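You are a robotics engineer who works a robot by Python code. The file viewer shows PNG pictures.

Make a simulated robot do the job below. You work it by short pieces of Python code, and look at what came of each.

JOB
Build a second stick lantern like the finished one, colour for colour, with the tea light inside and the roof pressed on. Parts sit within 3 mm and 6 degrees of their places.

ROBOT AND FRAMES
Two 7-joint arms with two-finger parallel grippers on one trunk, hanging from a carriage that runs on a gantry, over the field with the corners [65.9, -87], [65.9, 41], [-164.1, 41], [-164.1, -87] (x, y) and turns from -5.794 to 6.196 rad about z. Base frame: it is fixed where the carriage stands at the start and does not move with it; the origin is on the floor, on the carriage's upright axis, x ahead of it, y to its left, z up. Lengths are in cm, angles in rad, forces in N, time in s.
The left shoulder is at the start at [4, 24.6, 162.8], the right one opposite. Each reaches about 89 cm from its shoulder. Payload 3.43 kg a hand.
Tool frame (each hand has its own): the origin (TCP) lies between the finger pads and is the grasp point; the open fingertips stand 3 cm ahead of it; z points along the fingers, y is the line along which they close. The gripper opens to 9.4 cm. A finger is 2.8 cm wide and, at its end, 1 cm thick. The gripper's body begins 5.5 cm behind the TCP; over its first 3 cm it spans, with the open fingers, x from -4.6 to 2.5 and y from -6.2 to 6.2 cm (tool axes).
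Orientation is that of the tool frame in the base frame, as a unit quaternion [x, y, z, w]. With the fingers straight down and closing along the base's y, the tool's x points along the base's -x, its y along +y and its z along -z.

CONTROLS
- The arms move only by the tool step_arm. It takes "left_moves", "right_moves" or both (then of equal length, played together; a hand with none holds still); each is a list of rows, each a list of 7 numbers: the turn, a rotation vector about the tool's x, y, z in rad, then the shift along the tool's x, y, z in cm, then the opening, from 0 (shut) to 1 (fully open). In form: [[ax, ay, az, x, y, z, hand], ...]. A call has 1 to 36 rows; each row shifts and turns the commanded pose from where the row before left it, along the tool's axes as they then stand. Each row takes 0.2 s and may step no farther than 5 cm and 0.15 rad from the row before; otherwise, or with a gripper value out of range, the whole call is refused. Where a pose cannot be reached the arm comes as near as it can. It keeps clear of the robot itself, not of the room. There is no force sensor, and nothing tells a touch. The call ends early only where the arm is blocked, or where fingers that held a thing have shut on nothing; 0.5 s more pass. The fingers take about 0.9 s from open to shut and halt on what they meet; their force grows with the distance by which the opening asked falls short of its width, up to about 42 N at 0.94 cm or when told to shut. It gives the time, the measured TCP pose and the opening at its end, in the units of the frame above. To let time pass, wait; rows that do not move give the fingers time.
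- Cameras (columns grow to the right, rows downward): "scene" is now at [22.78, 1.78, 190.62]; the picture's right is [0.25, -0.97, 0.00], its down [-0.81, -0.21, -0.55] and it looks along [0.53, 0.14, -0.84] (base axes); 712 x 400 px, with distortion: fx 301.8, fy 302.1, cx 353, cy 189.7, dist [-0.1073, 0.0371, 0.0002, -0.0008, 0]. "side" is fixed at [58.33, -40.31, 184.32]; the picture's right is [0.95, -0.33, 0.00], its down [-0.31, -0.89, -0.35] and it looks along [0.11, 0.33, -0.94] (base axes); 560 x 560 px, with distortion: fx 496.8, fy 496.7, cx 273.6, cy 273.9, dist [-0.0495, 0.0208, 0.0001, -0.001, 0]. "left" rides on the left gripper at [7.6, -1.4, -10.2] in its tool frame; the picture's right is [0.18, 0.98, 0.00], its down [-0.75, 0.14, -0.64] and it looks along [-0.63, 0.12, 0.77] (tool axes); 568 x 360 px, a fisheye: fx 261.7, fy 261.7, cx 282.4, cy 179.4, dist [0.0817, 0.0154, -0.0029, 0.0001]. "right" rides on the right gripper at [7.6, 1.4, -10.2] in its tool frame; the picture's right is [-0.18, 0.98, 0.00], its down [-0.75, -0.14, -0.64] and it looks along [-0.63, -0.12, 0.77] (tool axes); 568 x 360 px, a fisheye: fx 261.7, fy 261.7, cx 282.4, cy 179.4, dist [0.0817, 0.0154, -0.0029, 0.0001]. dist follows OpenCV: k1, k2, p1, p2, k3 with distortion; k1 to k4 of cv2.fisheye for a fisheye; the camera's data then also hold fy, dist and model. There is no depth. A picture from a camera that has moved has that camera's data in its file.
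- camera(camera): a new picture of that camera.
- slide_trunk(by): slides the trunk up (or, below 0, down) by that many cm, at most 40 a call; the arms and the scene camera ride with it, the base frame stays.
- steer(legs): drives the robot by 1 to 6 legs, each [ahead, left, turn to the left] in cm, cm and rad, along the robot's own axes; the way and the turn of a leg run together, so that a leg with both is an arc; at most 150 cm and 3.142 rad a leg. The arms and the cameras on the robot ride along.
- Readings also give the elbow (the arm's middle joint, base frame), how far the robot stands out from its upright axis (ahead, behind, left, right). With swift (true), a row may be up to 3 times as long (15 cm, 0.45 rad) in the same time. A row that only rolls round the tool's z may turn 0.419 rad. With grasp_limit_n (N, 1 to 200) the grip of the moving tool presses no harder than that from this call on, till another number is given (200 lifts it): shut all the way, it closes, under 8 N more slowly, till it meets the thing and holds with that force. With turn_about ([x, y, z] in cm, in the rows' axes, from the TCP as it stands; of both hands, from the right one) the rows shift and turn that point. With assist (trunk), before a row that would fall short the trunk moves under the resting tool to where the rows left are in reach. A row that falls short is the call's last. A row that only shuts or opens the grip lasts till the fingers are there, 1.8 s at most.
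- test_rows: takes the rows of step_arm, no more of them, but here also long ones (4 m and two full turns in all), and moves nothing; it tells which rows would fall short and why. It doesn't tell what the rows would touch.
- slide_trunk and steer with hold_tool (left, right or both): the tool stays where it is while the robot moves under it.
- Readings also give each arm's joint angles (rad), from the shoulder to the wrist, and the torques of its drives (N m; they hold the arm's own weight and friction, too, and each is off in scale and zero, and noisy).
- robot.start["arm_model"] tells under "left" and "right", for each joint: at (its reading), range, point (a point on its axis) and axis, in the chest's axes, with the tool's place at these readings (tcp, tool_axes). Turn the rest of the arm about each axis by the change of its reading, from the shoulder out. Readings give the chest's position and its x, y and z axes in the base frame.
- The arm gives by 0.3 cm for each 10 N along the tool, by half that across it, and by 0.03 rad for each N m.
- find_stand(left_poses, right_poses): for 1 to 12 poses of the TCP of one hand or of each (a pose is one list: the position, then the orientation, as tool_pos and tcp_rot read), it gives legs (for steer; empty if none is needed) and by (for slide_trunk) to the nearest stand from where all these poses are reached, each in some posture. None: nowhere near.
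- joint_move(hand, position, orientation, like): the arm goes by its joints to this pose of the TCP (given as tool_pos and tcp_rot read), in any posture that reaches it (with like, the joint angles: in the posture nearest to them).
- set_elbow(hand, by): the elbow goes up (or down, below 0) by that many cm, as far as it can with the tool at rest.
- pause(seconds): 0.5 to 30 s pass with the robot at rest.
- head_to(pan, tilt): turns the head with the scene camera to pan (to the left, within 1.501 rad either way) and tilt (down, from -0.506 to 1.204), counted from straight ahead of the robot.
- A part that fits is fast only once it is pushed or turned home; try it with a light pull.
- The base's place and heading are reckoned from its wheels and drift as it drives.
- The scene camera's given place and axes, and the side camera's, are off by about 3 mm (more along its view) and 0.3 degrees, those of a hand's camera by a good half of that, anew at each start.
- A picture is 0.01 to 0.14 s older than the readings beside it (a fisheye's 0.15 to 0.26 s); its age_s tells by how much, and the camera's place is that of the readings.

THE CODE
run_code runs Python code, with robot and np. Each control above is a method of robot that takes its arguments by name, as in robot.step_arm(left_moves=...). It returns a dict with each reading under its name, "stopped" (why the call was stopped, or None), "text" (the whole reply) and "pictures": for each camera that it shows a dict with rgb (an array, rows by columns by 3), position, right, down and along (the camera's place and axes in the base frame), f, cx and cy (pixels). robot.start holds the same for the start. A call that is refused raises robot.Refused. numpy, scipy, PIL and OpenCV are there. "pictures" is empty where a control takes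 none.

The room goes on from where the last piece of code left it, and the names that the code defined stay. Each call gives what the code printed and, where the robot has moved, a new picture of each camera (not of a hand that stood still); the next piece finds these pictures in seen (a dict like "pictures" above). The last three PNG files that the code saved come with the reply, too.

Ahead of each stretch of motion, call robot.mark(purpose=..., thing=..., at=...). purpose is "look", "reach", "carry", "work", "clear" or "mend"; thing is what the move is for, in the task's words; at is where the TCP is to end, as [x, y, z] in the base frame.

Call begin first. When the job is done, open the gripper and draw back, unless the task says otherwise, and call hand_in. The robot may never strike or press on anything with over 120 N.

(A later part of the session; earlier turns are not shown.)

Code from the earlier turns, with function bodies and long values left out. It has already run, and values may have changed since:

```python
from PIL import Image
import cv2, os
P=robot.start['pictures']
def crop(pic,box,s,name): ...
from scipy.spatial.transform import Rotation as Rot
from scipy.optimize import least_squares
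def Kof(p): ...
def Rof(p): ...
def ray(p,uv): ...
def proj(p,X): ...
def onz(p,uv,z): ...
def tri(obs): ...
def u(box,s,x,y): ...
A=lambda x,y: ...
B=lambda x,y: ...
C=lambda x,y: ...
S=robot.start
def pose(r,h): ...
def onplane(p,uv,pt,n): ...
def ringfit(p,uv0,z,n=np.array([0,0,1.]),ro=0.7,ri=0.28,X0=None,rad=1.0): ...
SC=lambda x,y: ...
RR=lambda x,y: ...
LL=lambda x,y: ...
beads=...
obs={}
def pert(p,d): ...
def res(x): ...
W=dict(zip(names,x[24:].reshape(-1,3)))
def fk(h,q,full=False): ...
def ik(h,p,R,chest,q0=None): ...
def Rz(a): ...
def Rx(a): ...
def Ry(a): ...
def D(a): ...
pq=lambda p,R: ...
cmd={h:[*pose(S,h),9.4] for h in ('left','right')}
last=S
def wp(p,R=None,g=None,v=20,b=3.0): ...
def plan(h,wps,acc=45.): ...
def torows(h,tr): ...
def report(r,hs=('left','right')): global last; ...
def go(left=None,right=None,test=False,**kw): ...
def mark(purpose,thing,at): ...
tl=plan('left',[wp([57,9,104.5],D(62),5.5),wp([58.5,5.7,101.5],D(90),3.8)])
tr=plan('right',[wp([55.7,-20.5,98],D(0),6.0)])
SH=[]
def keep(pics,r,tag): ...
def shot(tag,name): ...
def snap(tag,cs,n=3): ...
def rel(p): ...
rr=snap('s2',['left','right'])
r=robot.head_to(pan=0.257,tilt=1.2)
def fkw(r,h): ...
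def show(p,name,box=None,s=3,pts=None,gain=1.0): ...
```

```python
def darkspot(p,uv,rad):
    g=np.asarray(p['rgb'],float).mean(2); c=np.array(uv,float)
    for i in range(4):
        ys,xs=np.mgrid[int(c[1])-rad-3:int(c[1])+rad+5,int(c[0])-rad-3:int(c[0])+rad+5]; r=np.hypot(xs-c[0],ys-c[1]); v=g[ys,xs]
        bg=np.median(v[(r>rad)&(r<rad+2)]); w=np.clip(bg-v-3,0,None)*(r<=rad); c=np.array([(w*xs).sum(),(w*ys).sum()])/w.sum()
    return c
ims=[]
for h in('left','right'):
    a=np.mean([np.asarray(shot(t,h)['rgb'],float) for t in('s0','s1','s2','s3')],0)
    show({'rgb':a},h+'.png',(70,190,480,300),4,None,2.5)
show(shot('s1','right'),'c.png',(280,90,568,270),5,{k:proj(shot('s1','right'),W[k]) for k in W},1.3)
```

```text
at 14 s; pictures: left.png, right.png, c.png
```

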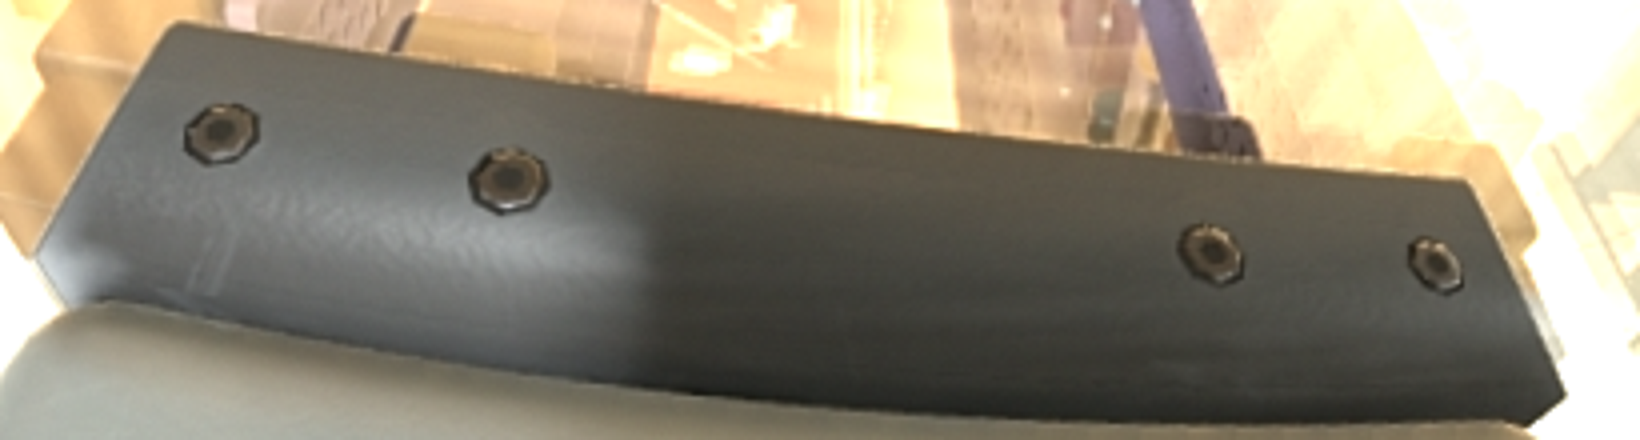

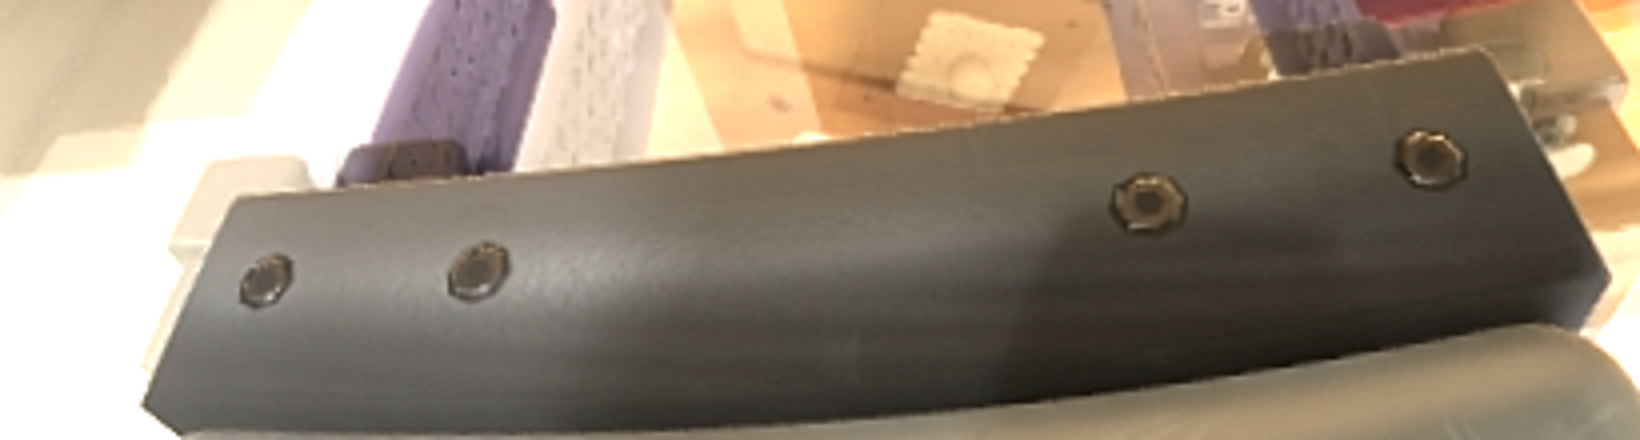

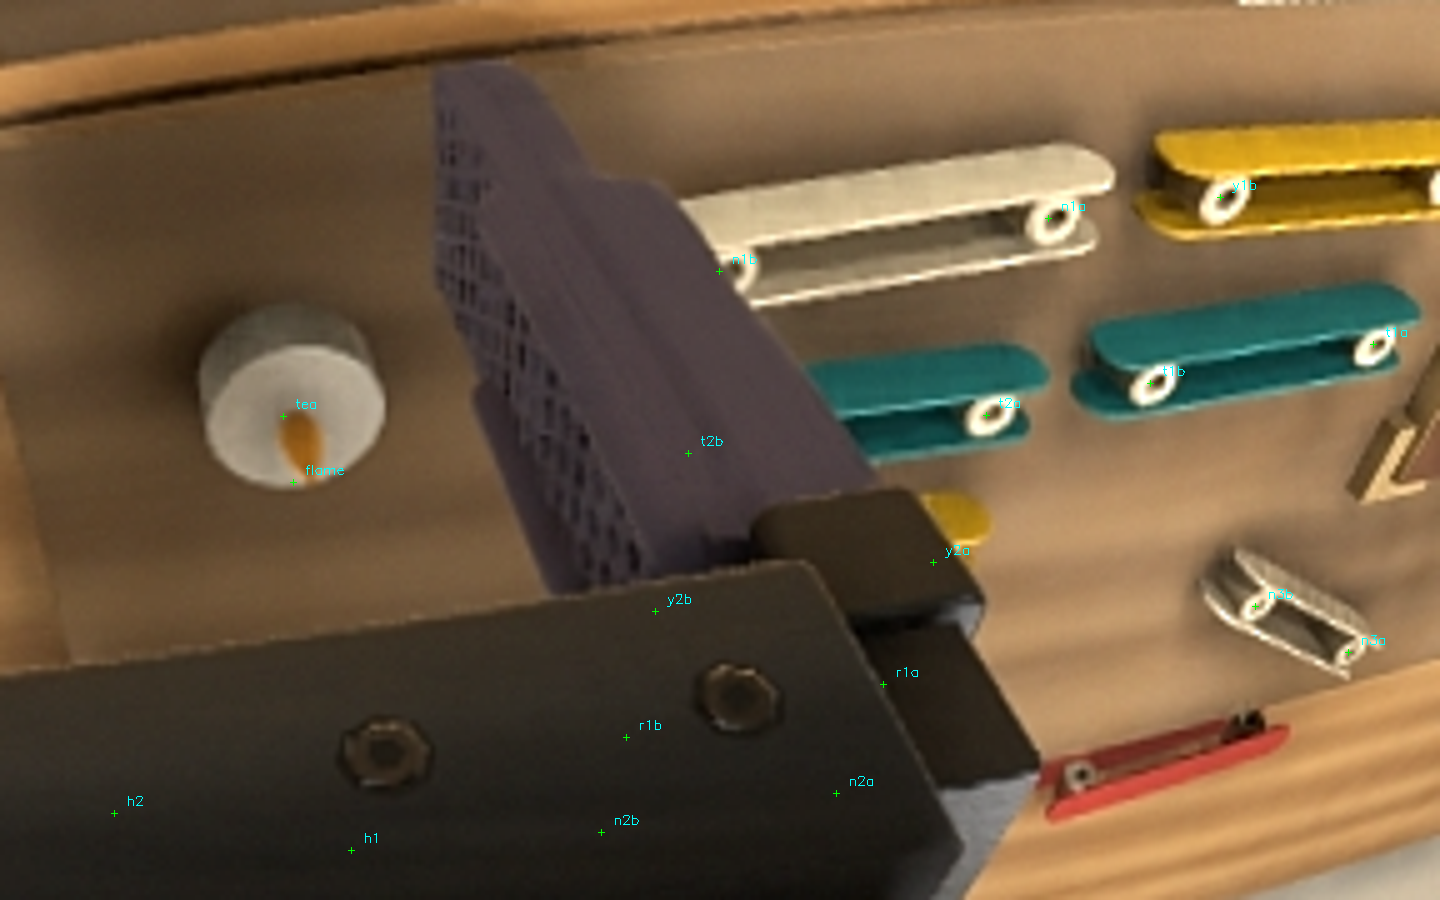

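```python
OB=[]  # (tag,cam,landmark,uv,sigma)
for k,o in obs.items():
    for p,uv in o:
        if k in('p1b','p2b','p3b','p4b'): OB.append(('s0',p['name'],k[:2]+'line',np.array(uv),0.35))
        else: OB.append(('s0',p['name'],k,np.array(uv),0.2 if k in beads else 0.45))
def addbeads(tag,h,d,box=(0,0),s=3,z=88.0,sg=0.25):
    p=shot(tag,h)
    for k,xy in d.items():
        uv=u(box,s,*xy); c,r=ringfit(p,uv,z,ro=0.65); print(tag,h,k,c-uv,r); OB.append((tag,h,k,c,sg))
def addpts(tag,h,d,box=(0,0),s=3,sg=0.45):
    for k,xy in (d.items() if isinstance(d,dict) else d): OB.append((tag,h,k,u(box,s,*xy),sg))
addbeads('s1','left',dict(n1b=(122,131),n1a=(286,126),y1b=(406,130),y1a=(624,158),t2b=(148,247),t2a=(305,264),t1b=(417,270),t1a=(617,292),y2b=(179,358),y2a=(327,374),r1b=(210,454),n3b=(637,512)))
addpts('s1','left',dict(h2=(29,438),h1=(143,505),h4=(139,586)))
addpts('s1','left',[('p1top',(388,441)),('p3top',(732,867)),('p1line',(409,210)),('p2line',(768,275)),('p2line',(845,435)),('p3line',(670,565)),('p4line',(353,520)),('p4line',(338,700))],(190,40),5)
addbeads('s1','right',dict(n1a=(1052,221),y1b=(1224,200),t2a=(990,416),t1b=(1154,384),t1a=(1375,347)),(280,90),5)
addpts('s1','right',dict(tea=(294,417)),(280,90),5)
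for t in('s2','s3'):
    addbeads(t,'left',dict(t1b=(845,100),t1a=(803,345),y1b=(1025,136),n3b=(500,336),n3a=(418,481)) if t=='s2' else dict(t1b=(843,103),t1a=(800,348),y1b=(1023,141),n3b=(496,336),n3a=(414,481)))
    addbeads(t,'right',dict(n1b=(1201,152),n1a=(1461,129),y1b=(1592,128),t2b=(1195,321),t2a=(1429,303),t1b=(1553,290),y2a=(1398,438),r1a=(1366,547)))
addpts('s3','right',dict(tea=(868,281),h2=(796,650)))
ref={h:shot('s0',h) for h in('left','right')}
def meanpose(ps,Rs,w=None):
    return np.average(ps,0,w),Rot.from_matrix(Rs).mean(w).as_matrix()
def toolread(r,h):
    a,Ra=pose(r,h); b,Rb=fkw(r,h); return meanpose([a,b],[Ra,Rb],[.6,.4])
def nominal():
    M={}
    for h in ref:
        ps=[];Rs=[]
        for p in SH:
            if p['name']==h:
                t,R=toolread(p['r'],h); ps.append((p['position']-t)@R); Rs.append(Rof(p)@R)
        M[h]=meanpose(ps,Rs)
    return M
M0=nominal()
def toolest(p):
    h=p['name']; t,R=toolread(p['r'],h); R2=Rot.from_matrix(Rof(p).T@M0[h][1]).as_matrix(); t2=p['position']-R2@M0[h][0]
    return meanpose([t,t2],[R,R2],[.65,.35])
def mkcam(base,pos,Rc):
    q={k:base[k] for k in base}; q['position']=pos; q['right'],q['down'],q['along']=Rc; return q
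rv=lambda v:cv2.Rodrigues(np.array(v,float))[0]
PRE=('s0','s1','s2'); SQ={'p1':(-1,-1),'p2':(-1,1),'p3':(1,1),'p4':(1,-1)}
def postxy(b,k): c,s=np.cos(b[2]),np.sin(b[2]); v=np.array(SQ[k])*b[4]/2; return b[:2]+np.array([c*v[0]-s*v[1],s*v[0]+c*v[1]])
scr={'left':[u((70,190),4,*a) for a in[(221,134),(509,181),(1211,254),(1436,265)]],'right':[u((70,190),4,*a) for a in[(266,280),(478,271),(1148,203),(1431,158)]]}
V=dict(m_left=np.zeros(6),m_right=np.zeros(6),m_side=np.zeros(6),drift=np.zeros(3),base=np.array([59.6,20.6,0,97.8,8.0]),zb=np.array([88.]),scr=np.array([2.4,-6.5,2.2,4.0]))
def BA(verbose=True):
    global M0,MC,CAM,TOOL
    M0=nominal(); shots=sorted({(o[0],o[1]) for o in OB}); sp={s:shot(*s) for s in shots}
    te={s:toolest(sp[s]) for s in shots if s[1] in ref}
    for s in shots:
        if s[1]!='side': V.setdefault(s,np.zeros(6))
    for o in OB:
        k=o[2]
        if k[:2] not in SQ and k not in V: V[k]=W[k][:2].copy() if k in beads else W[k].copy()
    ks=list(V); ix=np.cumsum([0]+[len(V[k]) for k in ks])
    def build(x):
        v={k:x[ix[i]:ix[i+1]] for i,k in enumerate(ks)}
        mc={h:(M0[h][0]+v['m_'+h][3:],M0[h][1]@rv(v['m_'+h][:3]).T) for h in ref}; cam={}; tool={}
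        for s in shots:
            p=sp[s]
            if s[1] in ref:
                t=te[s][0]+v[s][3:]; R=rv(v[s][:3])@te[s][1]; tool[s]=(t,R); pos=t+R@mc[s[1]][0]; Rc=mc[s[1]][1]@R.T
            else:
                d=v['m_side'] if s[1]=='side' else v[s]; pos=p['position']+d[3:]; Rc=Rof(p)@rv(d[:3]).T
            if s[0] in PRE or s[1]=='side':
                Rd=rv([0,0,v['drift'][2]]); o=np.array([36,5.6,0]); pos=Rd@(pos-o)+o+[*v['drift'][:2],0]; Rc=Rc@Rd.T
            cam[s]=mkcam(p,pos,Rc)
        return v,mc,cam,tool
    grp={s:[o for o in OB if (o[0],o[1])==s] for s in shots}
    def LM(v,k): return np.r_[postxy(v['base'],k[:2]),v['base'][3]] if k[:2] in SQ else (np.r_[v[k],v['zb']] if k in beads else v[k])
    def f(x,det=False):
        v,mc,cam,tool=build(x); r=[]; dd=[]
        for s in shots:
            X=np.array([LM(v,o[2]) for o in grp[s]]); pr=proj(cam[s],X)
            for o,a,Xi in zip(grp[s],pr,X):
                if o[2].endswith('line'):
                    d=Rof(cam[s]).T@rays[id(o)]; n=np.array([-d[1],d[0]])/np.hypot(d[0],d[1]); w=Xi[:2]-cam[s]['position'][:2]
                    e=np.array([(n@w)/(np.linalg.norm(w)/np.hypot(d[0],d[1]))*cam[s]['f']])
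                else: e=a-o[3]
                r.append(e/o[4]); dd.append((o[:3],e,o[4]))
            if s[1] in ref: r+=[v[s][:3]/.0012,v[s][3:]/.05]
            elif s[1]=='scene': r+=[v[s][:3]/.005,v[s][3:]/.3]
        for h in ref:
            r+=[v['m_'+h][:3]/.003,v['m_'+h][3:]/.17]; a=v['scr']
            X=np.array([[a[0],y,a[1]] for y in(-a[3],-a[2],a[2],a[3])]); e=proj(mkcam(ref[h],*mc[h]),X)-scr[h]; r.append(e.ravel()/.4); dd.append((('scr',h),e.ravel(),.4))
        r+=[v['m_side'][:3]/.005,v['m_side'][3:]/.3,v['drift']/[.4,.4,.006],[(v['scr'][0]-2.4)/.2,(v['base'][4]-8)/.03]]
        r.append([(np.linalg.norm(v[k]-v[k[:-1]+'b'])-v['base'][4])/.01 for k in beads if k[-1]=='a'])
        return dd if det else np.concatenate(r)
    rays={id(o):Rof(sp[o[:2]])@ray(sp[o[:2]],o[3]) for o in OB}
    sol=least_squares(f,np.concatenate([V[k] for k in ks]),loss='soft_l1',f_scale=2,x_scale='jac',max_nfev=15)
    v,MC,CAM,TOOL=build(sol.x); V.update(v)
    for o in OB:
        if not o[2].endswith('line'): W[o[2]]=LM(v,o[2])
    for k in SQ: W[k+'top']=LM(v,k); W[k+'b']=W[k+'top']-[0,0,10.4]
    sd=np.sqrt(np.diag(np.linalg.pinv(sol.jac.T@sol.jac)))
    print('rms',np.sqrt(np.mean(sol.fun**2)))
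    for i,k in enumerate(ks[:7]): print(k,v[k],'+-',sd[ix[i]:ix[i+1]])
    for o,e,sg in f(sol.x,True):
        if np.abs(e).max()>2.5*sg: print('  outlier',o,e)
    if verbose:
        for s in shots:
            if s in v: print(s,v[s])
BA(); print(MC)
for k in W: print(k,W[k])
```

```text
s1 left n1b [-0.172  0.133] [0.272 0.629]
s1 left n1a [-0.431 -0.331] [0.276 0.611]
s1 left y1b [-0.158  0.179] [0.28  0.635]
s1 left y1a [-0.231 -0.076] [0.282 0.635]
s1 left t2b [0.176 0.161] [0.281 0.659]
s1 left t2a [ 0.057 -0.14 ] [0.29  0.683]
s1 left t1b [-0.096 -0.085] [0.293 0.669]
s1 left t1a [0.093 0.091] [0.292 0.691]
s1 left y2b [-0.03   0.005] [0.261 0.66 ]
s1 left y2a [-0.211 -0.068] [0.256 0.657]
s1 left r1b [ 0.027 -0.112] [0.302 0.662]
s1 left n3b [0.112 0.191] [0.291 0.661]
s1 right n1a [ 0.765 -0.596] [0.26 0.64]
s1 right y1b [ 0.412 -0.334] [0.257 0.67 ]
s1 right t2a [ 0.413 -0.427] [0.288 0.659]
s1 right t1b [ 0.335 -0.136] [0.281 0.65 ]
s1 right t1a [ 0.193 -0.311] [0.239 0.793]
s2 left t1b [-0.018 -1.302] [0.297 0.645]
s2 left t1a [ 1.211 -1.037] [0.284 0.637]
s2 left y1b [ 0.357 -1.893] [0.287 0.648]
s2 left n3b [ 0.845 -0.013] [0.286 0.634]
s2 left n3a [1.859 0.176] [0.272 0.659]
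s2 right n1b [-0.395 -1.194] [0.291 0.657]
s2 right n1a [-0.298 -1.295] [0.288 0.628]
s2 right y1b [-0.144 -0.936] [0.272 0.669]
s2 right t2b [-0.25  -1.172] [0.292 0.651]
s2 right t2a [-0.034 -0.465] [0.303 0.668]
s2 right t1b [-0.173 -0.766] [0.285 0.66 ]
s2 right y2a [-0.349 -0.618] [0.289 0.65 ]
s2 right r1a [-0.217 -0.232] [0.301 0.643]
s3 left t1b [0.084 0.283] [0.291 0.646]
s3 left t1a [0.013 0.159] [0.271 0.65 ]
s3 left y1b [0.144 0.219] [0.285 0.616]
s3 left n3b [0.082 0.405] [0.277 0.644]
s3 left n3a [-0.007  0.147] [0.273 0.654]
s3 right n1b [1.021 0.974] [0.288 0.624]
s3 right n1a [0.82  0.456] [0.287 0.616]
s3 right y1b [0.843 0.499] [0.286 0.654]
s3 right t2b [0.965 0.754] [0.287 0.639]
s3 right t2a [1.014 1.089] [0.301 0.619]
s3 right t1b [0.766 0.589] [0.293 0.651]
s3 right y2a [0.815 0.573] [0.272 0.637]
s3 right r1a [1.027 0.851] [0.31  0.623]
rms 1.2420520930631216
m_left [-0.003 -0.002  0.    -0.154  0.397  0.113] +- [0.001 0.001 0.001 0.078 0.036 0.119]
m_right [ 0.003 -0.001  0.     0.091  0.004 -0.083] +- [0.001 0.001 0.001 0.08  0.044 0.118]
m_side [-0.     0.     0.001 -0.01  -0.036 -0.14 ] +- [0.002 0.002 0.001 0.222 0.2   0.195]
drift [-0.016 -0.045 -0.001] +- [0.073 0.095 0.001]
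base [59.704 20.746  0.001 97.919  7.985] +- [0.109 0.098 0.003 0.138 0.014]
zb [88.] +- [0.138]
scr [ 2.392 -6.515  2.25   4.098] +- [0.151 0.148 0.063 0.113]
  outlier ('s0', 'scene', 'n2b') [-0.247  0.522]
  outlier ('s0', 'scene', 'p1top') [-0.934  2.936]
  outlier ('scr', 'left') [-2.355 -0.433 -2.144 -0.158 -0.244  0.376 -0.346  0.439]
('s0', 'left') [-0.    -0.001  0.     0.006 -0.043 -0.034]
('s0', 'right') [-0.    -0.001 -0.     0.052  0.005 -0.023]
('s0', 'scene') [-0.003 -0.001 -0.003  0.029 -0.231  0.183]
('s1', 'left') [-0.002 -0.    -0.    -0.038 -0.07   0.076]
('s1', 'right') [ 0.    -0.    -0.     0.045 -0.029  0.016]
('s2', 'left') [ 0.001  0.    -0.019 -0.291  0.229  0.075]
('s2', 'right') [-0.001  0.     0.001 -0.045 -0.041 -0.04 ]
('s3', 'left') [ 0.     0.     0.001 -0.254  0.027 -0.01 ]
('s3', 'right') [-0.001  0.    -0.    -0.045 -0.207 -0.031]
{'left': (array([  7.527,  -1.11 , -10.24 ]), array([[ 0.184,  0.983, -0.003],
       [-0.753,  0.139, -0.643],
       [-0.632,  0.121,  0.766]])), 'right': (array([  7.819,   1.393, -10.343]), array([[-0.185,  0.983,  0.002],
       [-0.753, -0.14 , -0.642],
       [-0.631, -0.12 ,  0.766]]))}
y1a [53.458  9.761 88.   ]
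y1b [53.192  1.777 88.   ]
t1a [58.51   9.758 88.   ]
t1b [58.512  1.776 88.   ]
n1a [53.186 -3.192 88.   ]
n1b [ 53.459 -11.173  88.   ]
t2a [58.653 -3.192 88.   ]
t2b [ 58.374 -11.172  88.   ]
y2a [63.675 -3.188 88.   ]
y2b [ 63.701 -11.173  88.   ]
r1a [68.737 -3.191 88.   ]
r1b [ 69.014 -11.171  88.   ]
n2a [74.188 -3.204 88.   ]
n2b [ 73.919 -11.186  88.   ]
n3a [72.996 17.664 88.   ]
n3b [68.875 10.826 88.   ]
p1top [55.714 16.75  97.919]
p1b [55.714 16.75  87.519]
p2top [55.708 24.736 97.919]
p2b [55.708 24.736 87.519]
p3top [63.693 24.742 97.919]
p3b [63.693 24.742 87.519]
p4top [63.7   16.757 97.919]
p4b [63.7   16.757 87.519]
h1 [ 74.533 -18.954  86.814]
h2 [ 70.765 -26.031  86.904]
h3 [ 77.837 -29.777  86.93 ]
h4 [ 81.595 -22.69   86.828]
tea [ 55.688 -20.435  87.931]
flame [ 55.772 -20.566  89.851]
knob [ 76.075 -24.359  88.616]
at 14 s; pictures: none, as the robot has not moved
```

```python
import inspect
OB[:]=[o for o in OB if o[:3] not in [('s0','scene','p1top')]]
def BA(verbose=True):
    global M0,MC,CAM,TOOL
    M0=nominal(); shots=sorted({(o[0],o[1]) for o in OB}); sp={s:shot(*s) for s in shots}
    te={s:toolest(sp[s]) for s in shots if s[1] in ref}
    for s in shots:
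        if s[1]!='side': V.setdefault(s,np.zeros(6))
    for o in OB:
        k=o[2]
        if k[:2] not in SQ and k not in V: V[k]=W[k][:2].copy() if k in beads else W[k].copy()
    ks=list(V); ix=np.cumsum([0]+[len(V[k]) for k in ks])
    def build(x):
        v={k:x[ix[i]:ix[i+1]] for i,k in enumerate(ks)}
        mc={h:(M0[h][0]+v['m_'+h][3:],M0[h][1]@rv(v['m_'+h][:3]).T) for h in ref}; cam={}; tool={}
        for s in shots:
            p=sp[s]
            if s[1] in ref:
                t=te[s][0]+v[s][3:]; R=rv(v[s][:3])@te[s][1]; tool[s]=(t,R); pos=t+R@mc[s[1]][0]; Rc=mc[s[1]][1]@R.T
            else:
                d=v['m_side'] if s[1]=='side' else v[s]; pos=p['position']+d[3:]; Rc=Rof(p)@rv(d[:3]).T
            if s[0] in PRE or s[1]=='side':
                Rd=rv([0,0,v['drift'][2]]); o=np.array([36,5.6,0]); pos=Rd@(pos-o)+o+[*v['drift'][:2],0]; Rc=Rc@Rd.T
            cam[s]=mkcam(p,pos,Rc)
        return v,mc,cam,tool
    grp={s:[o for o in OB if (o[0],o[1])==s] for s in shots}
    def LM(v,k): return np.r_[postxy(v['base'],k[:2]),v['base'][3]] if k[:2] in SQ else (np.r_[v[k],v['zb']] if k in beads else v[k])
    def f(x,det=False):
        v,mc,cam,tool=build(x); r=[]; dd=[]
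        for s in shots:
            X=np.array([LM(v,o[2]) for o in grp[s]]); pr=proj(cam[s],X)
            for o,a,Xi in zip(grp[s],pr,X):
                if o[2].endswith('line'):
                    d=Rof(cam[s]).T@rays[id(o)]; n=np.array([-d[1],d[0]])/np.hypot(d[0],d[1]); w=Xi[:2]-cam[s]['position'][:2]
                    e=np.array([(n@w)/(np.linalg.norm(w)/np.hypot(d[0],d[1]))*cam[s]['f']])
                else: e=a-o[3]
                r.append(e/o[4]); dd.append((o[:3],e,o[4]))
            if s[1] in ref: r+=[v[s][:3]/[.003,.003,.01],v[s][3:]/[.13,.13,.08]]
            elif s[1]=='scene': r+=[v[s][:3]/.005,v[s][3:]/.3]
        for h in ref:
            r+=[v['m_'+h][:3]/.003,v['m_'+h][3:]/.17]; a=v['scr']
            X=np.array([[a[0],y,a[1]] for y in(-a[3],-a[2],a[2],a[3])]); e=proj(mkcam(ref[h],*mc[h]),X)-scr[h]; r.append(e.ravel()/.3); dd.append((('scr',h),e.ravel(),.3))
        r+=[v['m_side'][:3]/.005,v['m_side'][3:]/.3,v['drift']/[.4,.4,.006],[(v['scr'][0]-2.4)/.2,(v['base'][4]-8)/.01]]
        r.append([(np.linalg.norm(v[k]-v[k[:-1]+'b'])-v['base'][4])/.01 for k in beads if k[-1]=='a'])
        return dd if det else np.concatenate(r)
    rays={id(o):Rof(sp[o[:2]])@ray(sp[o[:2]],o[3]) for o in OB}
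    sol=least_squares(f,np.concatenate([V[k] for k in ks]),loss='soft_l1',f_scale=2,x_scale='jac',max_nfev=15)
    v,MC,CAM,TOOL=build(sol.x); V.update(v)
    for o in OB:
        if not o[2].endswith('line'): W[o[2]]=LM(v,o[2])
    for k in SQ: W[k+'top']=LM(v,k); W[k+'b']=W[k+'top']-[0,0,10.4]
    sd=np.sqrt(np.diag(np.linalg.pinv(sol.jac.T@sol.jac)))
    print('rms',np.sqrt(np.mean(sol.fun**2)))
    for i,k in enumerate(ks[:7]): print(k,v[k],'+-',sd[ix[i]:ix[i+1]])
    for o,e,sg in f(sol.x,True):
        if np.abs(e).max()>2.5*sg: print('  outlier',o,e)
    if verbose:
        for s in shots:
            if s in v: print(s,v[s])
# base plate corners and tea light stops
addpts('s1','left',dict(c1=(354,133),c2=(845,230),c3=(700,613),c4=(293,550),kxm=(576,318),kym=(454,392),kyp=(649,426),kxp=(531,493)),(190,40),5,.5)
addpts('s0','left',dict(c1=(335,202),c2=(678,269),c3=(589,568),c4=(284,515),kxm=(489,335),kym=(404,389),kyp=(543,416),kxp=(458,467)),(200,0),5,.5)
addpts('s0','side',dict(c1=(204,946),c2=(131,708),c3=(401,626),c4=(486,866),kxm=(244,794),kym=(320,827),kyp=(287,727),kxp=(364,759)),(140,50),6,.5)
addpts('s3','left',dict(c1=(891,489),kym=(739,541),kxm=(789,590),kyp=(730,621)),(0,0),3,.7)
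for k in('c1','c2','c3','c4','kxm','kym','kyp','kxp'): W[k]=tri([(CAM[o[:2]],o[3]) for o in OB if o[2]==k])[0]
BA(); print(MC)
for k in W: print(k,W[k])
for h in ref:
    c=mkcam(shot('s3',h),*MC[h]); g=last[h+'_finger_gap']/2
    show(c,h+'.png',(180,70,400,190),6,{f'_{x}{y}{z}':proj(c,[x,y,z]) for x in(-1.4,1.4) for y in(-g,g,-g-1,g+1) for z in(3,)},1.5)
show(shot('s3','left'),'c.png',(40,0,200,180),6)
```

```text
rms 0.5029781994755744
m_left [-0.003 -0.006  0.003 -0.253  0.4    0.146] +- [0.001 0.002 0.002 0.075 0.038 0.118]
m_right [ 0.003 -0.001  0.001 -0.045 -0.02  -0.045] +- [0.001 0.002 0.002 0.075 0.046 0.118]
m_side [-0.002 -0.001 -0.001  0.05   0.076  0.068] +- [0.002 0.002 0.002 0.223 0.194 0.188]
drift [ 0.002  0.1   -0.   ] +- [0.123 0.133 0.004]
base [59.949 20.96  -0.001 97.839  8.001] +- [0.15  0.11  0.005 0.135 0.009]
zb [87.917] +- [0.133]
scr [ 2.375 -6.561  2.187  3.994] +- [0.163 0.158 0.065 0.119]
('s0', 'left') [ 0.001 -0.001  0.001 -0.023 -0.015 -0.046]
('s0', 'right') [-0.    -0.001 -0.001  0.065  0.055 -0.019]
('s0', 'scene') [-0.002 -0.002 -0.005  0.04  -0.183  0.226]
('s1', 'left') [-0.001 -0.001  0.002 -0.03  -0.024  0.059]
('s1', 'right') [ 0.001 -0.    -0.001  0.061 -0.024  0.006]
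('s2', 'left') [ 0.002  0.    -0.023 -0.084  0.063  0.045]
('s2', 'right') [-0.001  0.     0.    -0.007 -0.024 -0.027]
('s3', 'left') [ 0.     0.001  0.002 -0.01   0.022 -0.037]
('s3', 'right') [-0.002  0.001 -0.001  0.01  -0.033  0.002]
{'left': (array([  7.428,  -1.106, -10.207]), array([[ 0.182,  0.983, -0.002],
       [-0.751,  0.137, -0.646],
       [-0.635,  0.119,  0.764]])), 'right': (array([  7.682,   1.369, -10.305]), array([[-0.185,  0.983,  0.003],
       [-0.753, -0.14 , -0.643],
       [-0.631, -0.121,  0.766]]))}
y1a [53.702  9.966 87.917]
y1b [53.427  1.969 87.917]
t1a [58.771  9.958 87.917]
t1b [58.757  1.959 87.917]
n1a [53.419 -3.01  87.917]
n1b [ 53.687 -11.006  87.917]
t2a [58.899 -3.018 87.917]
t2b [ 58.614 -11.013  87.917]
y2a [63.935 -3.021 87.917]
y2b [ 63.956 -11.022  87.917]
r1a [69.009 -3.032 87.917]
r1b [ 69.286 -11.029  87.917]
n2a [74.473 -3.049 87.917]
n2b [ 74.2   -11.048  87.917]
n3a [73.319 17.853 87.917]
n3b [69.174 11.01  87.917]
p1top [55.947 16.961 97.839]
p1b [55.947 16.961 87.439]
p2top [55.951 24.962 97.839]
p2b [55.951 24.962 87.439]
p3top [63.952 24.958 97.839]
p3b [63.952 24.958 87.439]
p4top [63.948 16.957 97.839]
p4b [63.948 16.957 87.439]
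h1 [ 74.807 -18.823  86.755]
h2 [ 71.032 -25.93   86.821]
h3 [ 78.116 -29.672  86.853]
h4 [ 81.89  -22.577  86.798]
tea [ 55.919 -20.3    87.828]
flame [ 56.    -20.411  89.753]
knob [ 76.343 -24.239  88.549]
c1 [54.529 15.516 87.399]
c2 [54.566 26.497 87.145]
c3 [65.256 26.209 87.568]
c4 [65.348 15.443 87.349]
kxm [57.671 20.974 87.886]
kym [59.97  18.65  87.915]
kyp [59.981 23.27  87.908]
kxp [62.31  20.939 87.896]
at 14 s; pictures: left.png, right.png, c.png
```

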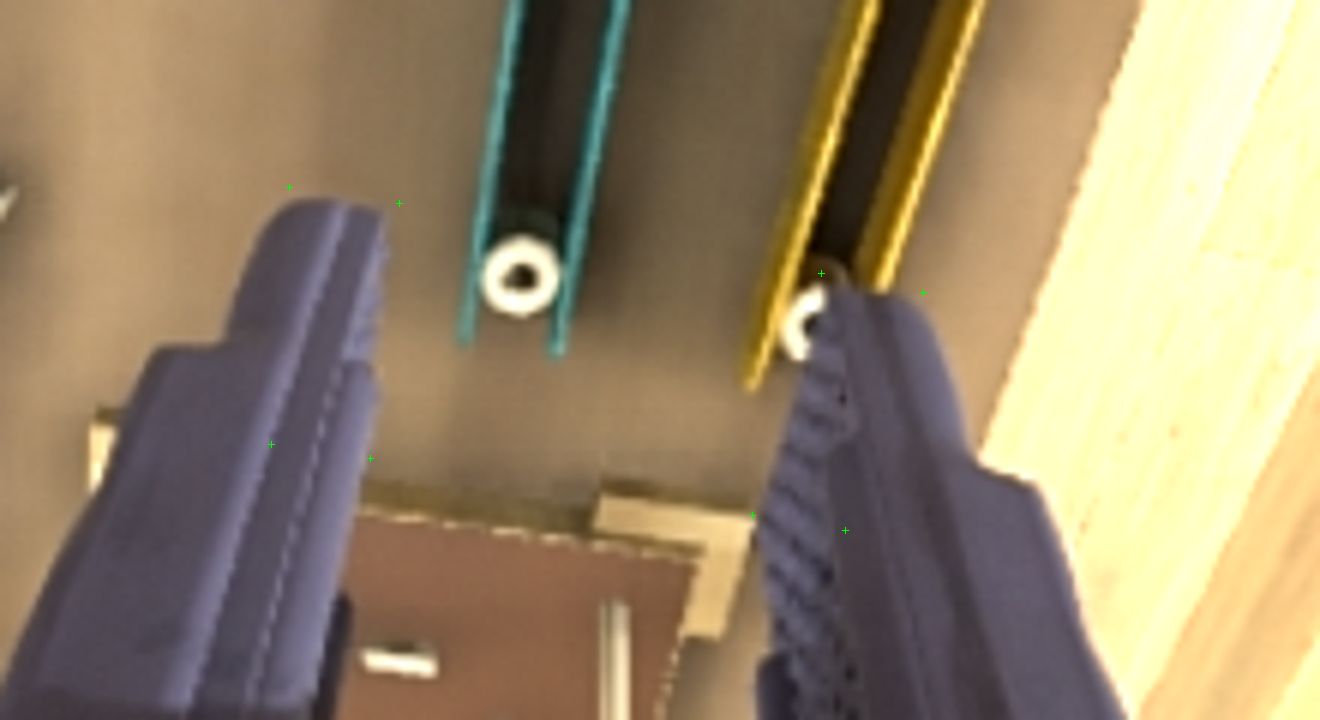

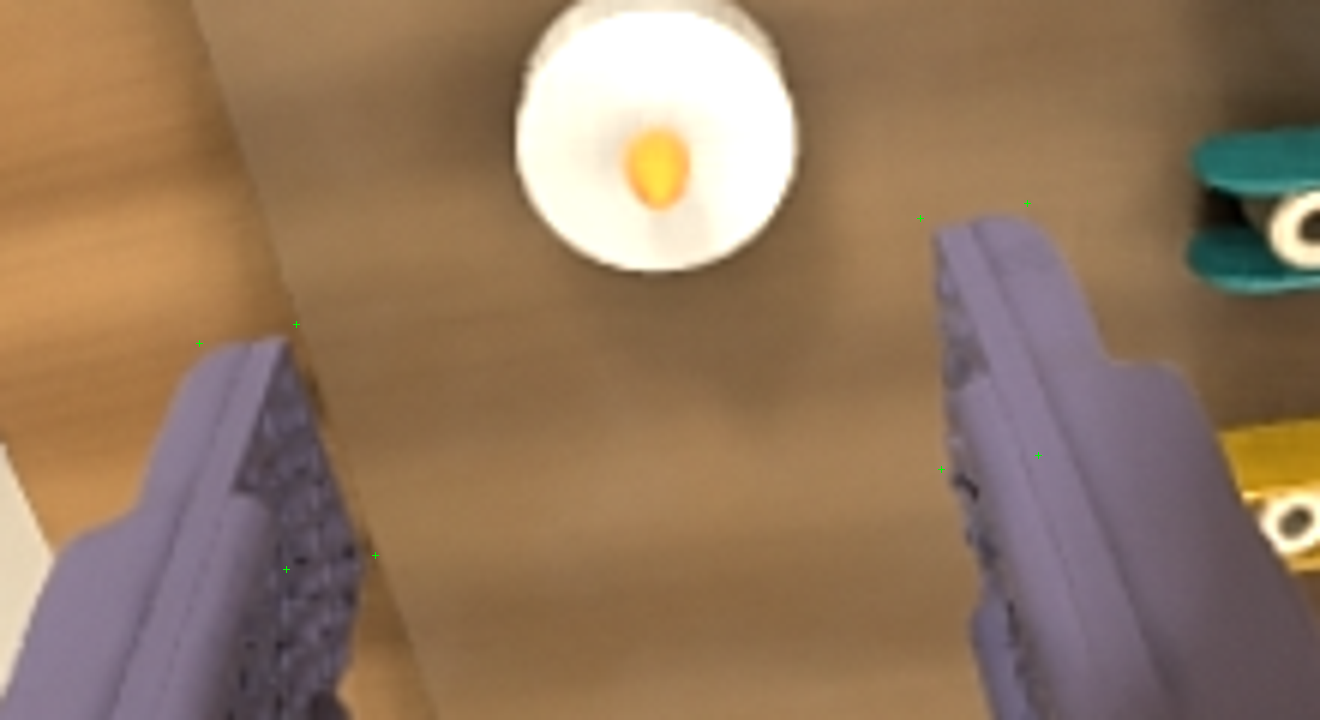

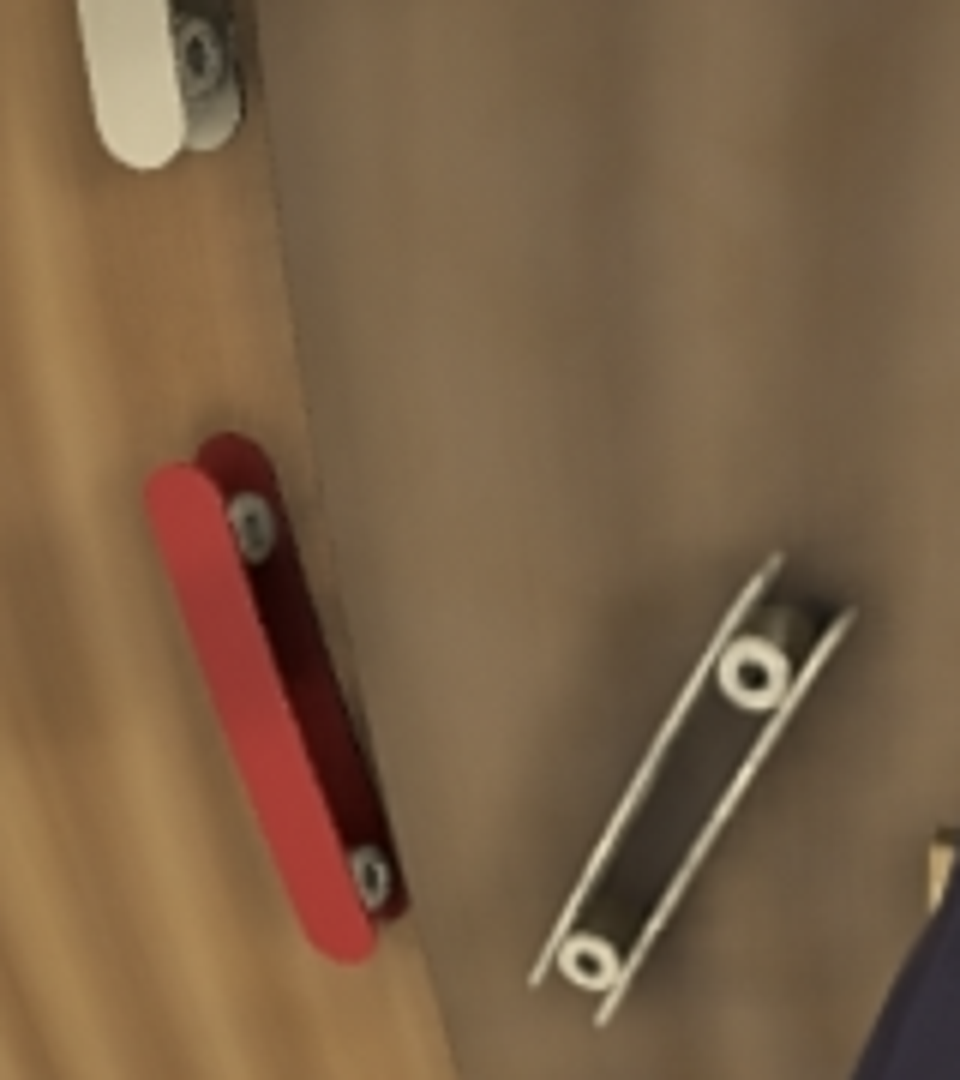

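```python
addpts('s3','left',dict(rlb=(251,526),rla=(371,877),nla=(199,54)),(40,0),6,.4)
addpts('s3','right',dict(rlb=(1511,651),rla=(1626,612)),(0,0),3,.5)
addpts('s1','right',dict(rlb=(1080,775)),(280,90),5,.5)
addpts('s0','left',dict(rlb=(112,814),rla=(302,823)),(200,0),5,.6)
for k in('rlb','rla'): W[k],e=tri([(CAM[o[:2]],o[3]) for o in OB if o[2]==k]); print(k,W[k],e)
print(np.linalg.norm(W['rla']-W['rlb']))
o=[o for o in OB if o[2]=='nla'][0]; OB[:]=[a for a in OB if a is not o]; W['nla']=onz(CAM[o[:2]],o[3],W['rlb'][2]); print(W['nla'])
c=CAM['s3','left']
zt=87.9
for xy in[(180,463),(352,965),(213,700),(287,690),(155,530),(233,520)]: print(xy,onz(c,u((40,0),6,*xy),zt))
for xy in[(145,169),(86,60),(176,60)]: print(xy,onz(c,u((40,0),6,*xy),zt))
def railpts(c,ax,up,Ln=11.3,H=1.8,Wd=1.6,n=14):
    ax=ax/np.linalg.norm(ax); sd=np.cross(up,ax); out=[]
    for s in(-1,1):
        t=np.linspace(-np.pi/2,np.pi/2,n); e=np.r_[np.c_[Ln/2-H/2+H/2*np.cos(t),H/2*np.sin(t)],-np.c_[Ln/2-H/2+H/2*np.cos(t),H/2*np.sin(t)]]
        e=np.r_[e,e[:1]]; e=np.concatenate([np.linspace(a,b,2+int(np.linalg.norm(b-a))) for a,b in zip(e[:-1],e[1:])])
        out.append(c+s*Wd/2*sd+e[:,:1]*ax+e[:,1:]*up)
        t=np.linspace(0,2*np.pi,25)[:,None]
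        for r in(.28,.65): out.append(c+4*s*ax+H/2*up+r*(np.cos(t)*ax+np.sin(t)*sd))
    return out
def draw(p,name,box,s,lines,gain=1.2,pts=None):
    show(p,name,box,s,pts,gain); im=np.array(Image.open(name))
    for L in lines:
        q=((proj(p,L)-box[:2]+.5)*s-.5)*16; cv2.polylines(im,[np.clip(q,-1e5,1e5).astype(np.int32)],False,(255,0,255),1,cv2.LINE_AA,4)
    Image.fromarray(im).save(name)
Z=np.array([0,0,1.])
def rail(k,H=1.8): return (W[k+'a']+W[k+'b'])/2-Z*H/2,(W[k+'a']-W[k+'b'])/np.linalg.norm(W[k+'a']-W[k+'b'])
ls=sum([railpts(*rail(k),Z) for k in('n1','t2','y1','t1')],[])
draw(CAM['s3','right'],'a.png',(365,15,525,130),8,ls)
draw(CAM['s1','right'],'b.png',(408,105,568,195),8,ls)
```

```text
rlb [80.353  9.914 86.063] [array([-0.3,  0.3]), array([-0.2, -0.3]), array([0.1, 0.2]), array([-0. , -0.1])]
rla [79.489 17.882 85.974] [array([-0.1, -0.1]), array([0.1, 0.1]), array([ 0.1, -0.1])]
8.01475840209867
[79.757  1.246 86.063]
(180, 463) [80.083  7.906 87.9  ]
(352, 965) [79.071 18.783 87.9  ]
(213, 700) [80.658 12.677 87.9  ]
(287, 690) [78.825 12.305 87.9  ]
(155, 530) [81.01  9.22 87.9 ]
(233, 520) [79.169  8.936 87.9  ]
(145, 169) [79.678  2.811 87.9  ]
(86, 60) [80.571  1.036 87.9  ]
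(176, 60) [78.752  1.104 87.9  ]
at 14 s; pictures: a.png, b.png
```

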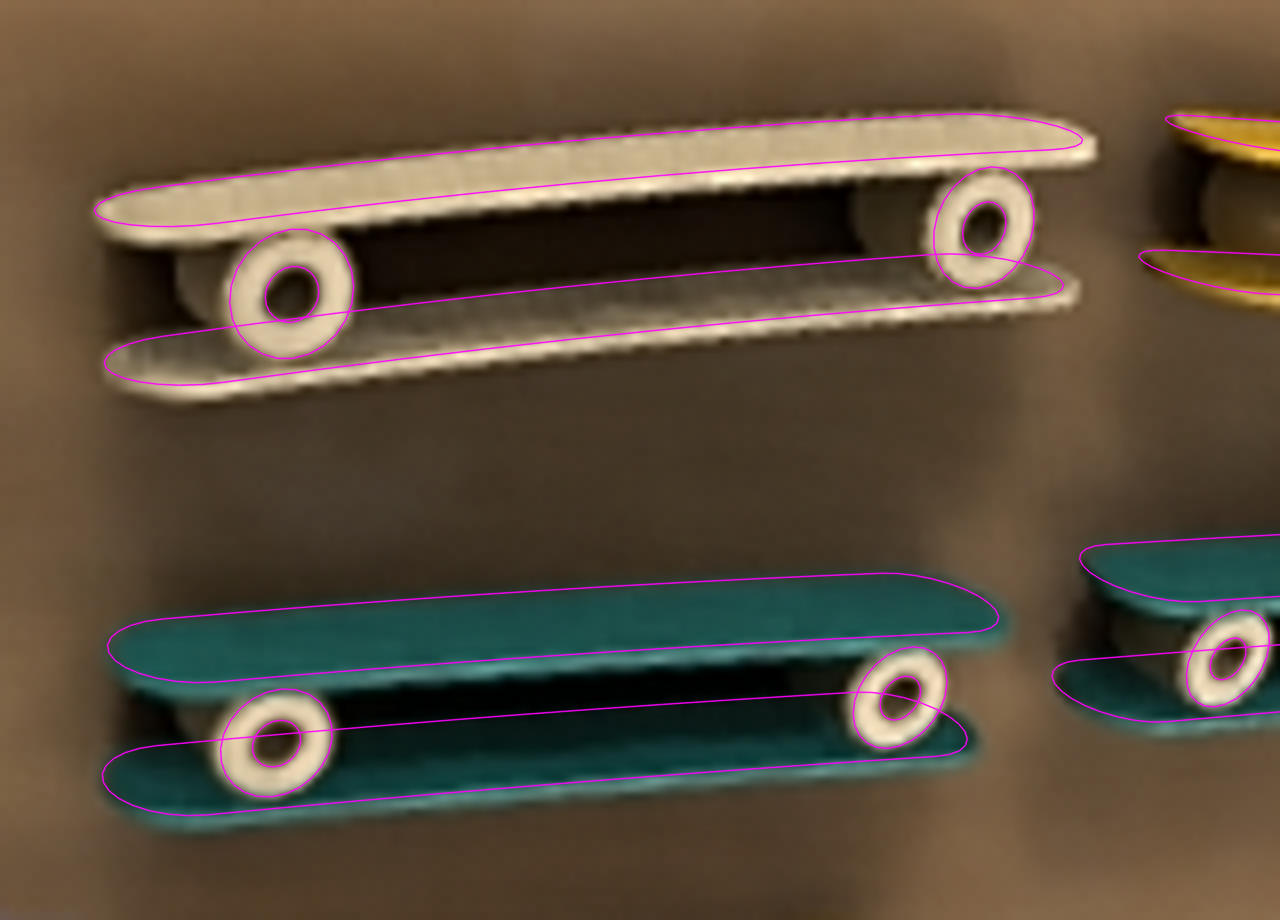

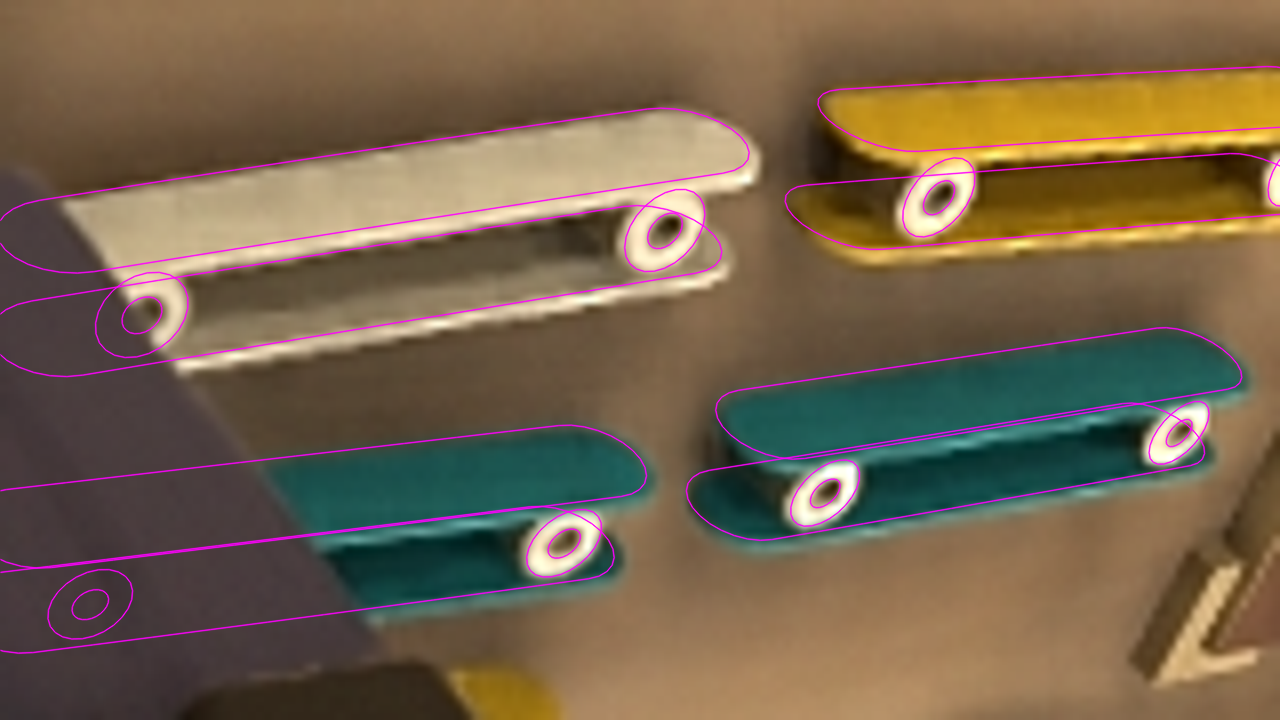

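```python
def ortho(p,z,name,xr=(45,100),yr=(-38,48),s=14,gain=1.3):
    ys=np.arange(yr[1],yr[0],-1/s); xs=np.arange(xr[1],xr[0],-1/s); Y,X=np.meshgrid(ys,xs)
    uv=proj(p,np.stack([X,Y,np.full_like(X,z)],-1)).astype(np.float32)
    im=cv2.remap(np.clip(np.asarray(p['rgb'],float)*gain,0,255).astype(np.uint8),uv[...,0],uv[...,1],cv2.INTER_CUBIC)
    for x in range(int(np.ceil(xr[0]/5)*5),int(xr[1]),5):
        for y in range(int(np.ceil(yr[0]/5)*5),int(yr[1]),5):
            c=(int((yr[1]-y)*s),int((xr[1]-x)*s)); cv2.drawMarker(im,c,(0,255,0),0,5,1)
            if x%10==0 and y%10==0: cv2.putText(im,f'{x},{y}',(c[0]+3,c[1]-3),0,.4,(0,255,255),1)
    Image.fromarray(im).save(name)
ortho(CAM['s0','side'],86.1,'a.png'); ortho(CAM['s0','left'],86.1,'b.png'); ortho(CAM['s3','right'],86.1,'c.png')
for xy in[(248,50),(290,300),(358,570)]: print(onz(CAM['s3','left'],u((0,0),3,*xy),86.1))
```

```text
[78.65   2.038 86.1  ]
[78.529 11.285 86.1  ]
[78.548 25.393 86.1  ]
at 14 s; pictures: a.png, b.png, c.png
```

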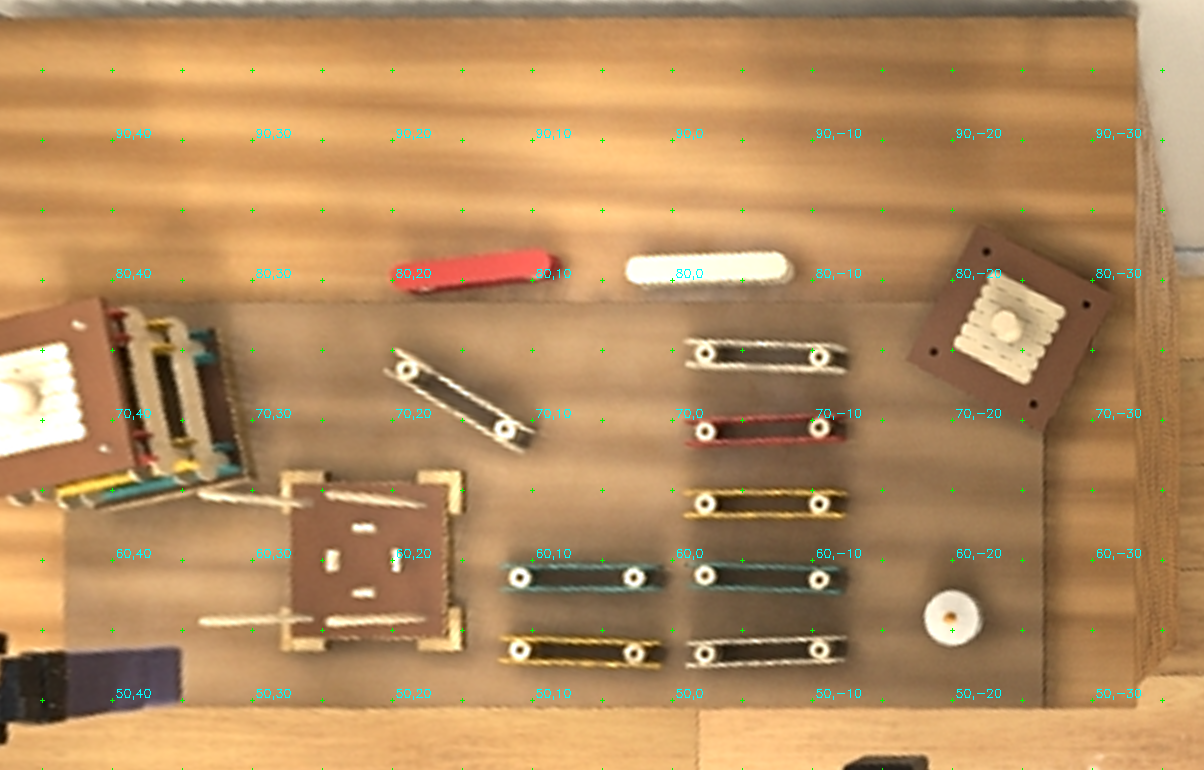

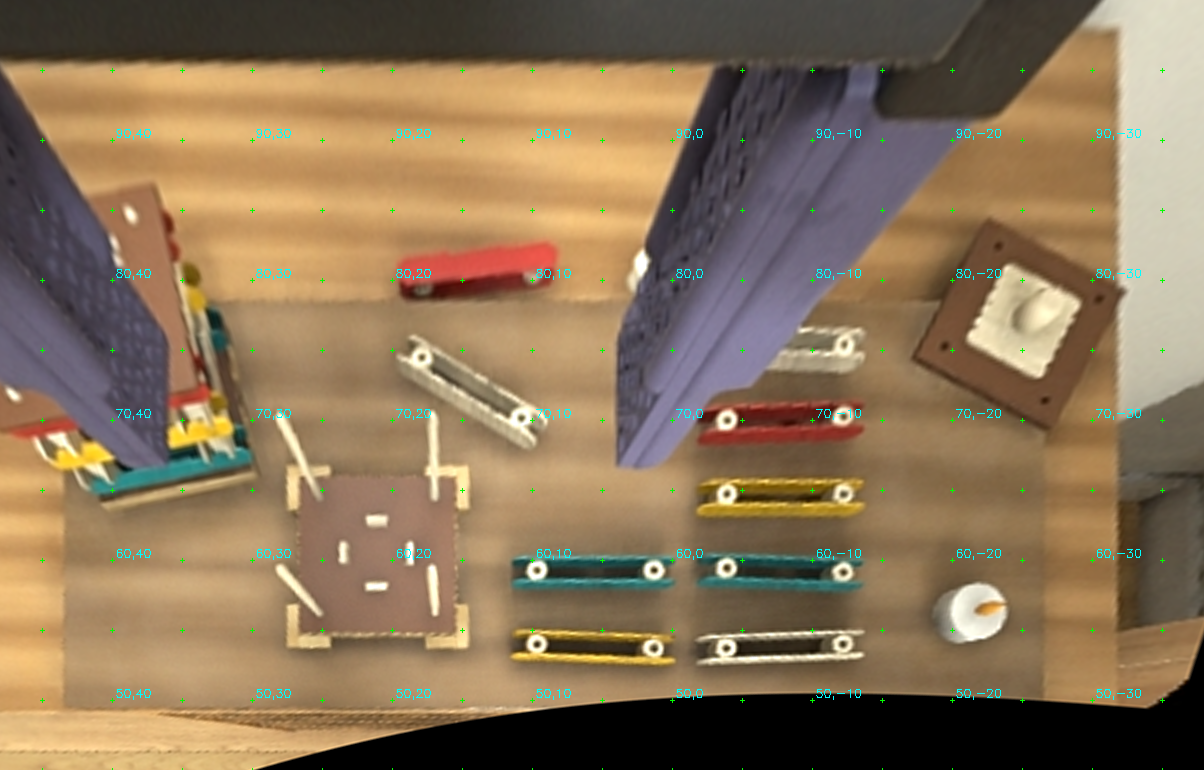

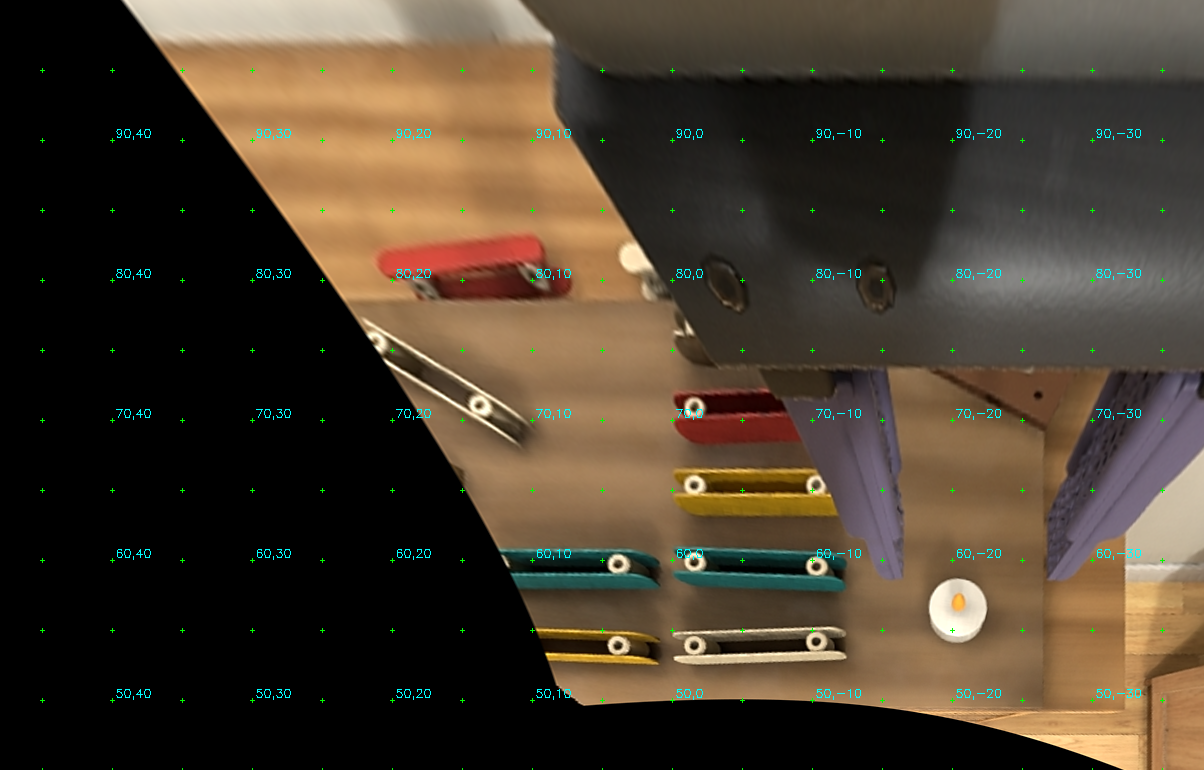

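```python
for h in cmd: cmd[h][:2]=toolest(shot('s3',h))
ZG=89.42
def grasp_pose(k,off=0.):
    c,ax=rail(k); a=np.degrees(np.arctan2(ax[1],ax[0])); p=c-ax*off; p[2]=ZG; return p,D(a)
def shut(tr,g=0.): return tr+[[tr[-1][0],tr[-1][1],g]]
p,R=grasp_pose('t1',1.05); mark('reach','teal stick rail',p)
r=go(shut(plan('left',[wp(p+[0,0,4],R,3.4,b=1.5),wp(p,R,3.4,v=8)])),grasp_limit_n=15)
snap('g1',['left'])
def tcam(p): return mkcam(p,*MC[p['name']])
c=tcam(shot('g1','left'))
draw(c,'a.png',(160,20,420,240),5,railpts(np.array([-1.05,0,2.4]),np.array([1.,0,0]),-Z))
```

```text
t 18.1 stopped None chest [35.82, 5.63, 147.94]
  left [58.75  4.89 89.61] err [-0.012 -0.019  0.19 ] rot [ 0.001 -0.004 -0.001] gap 1.62 q [-0.13  0.14 -1.01  1.69  0.59 -1.49  2.  ]
at 18 s; pictures: scene, left, side, a.png
```

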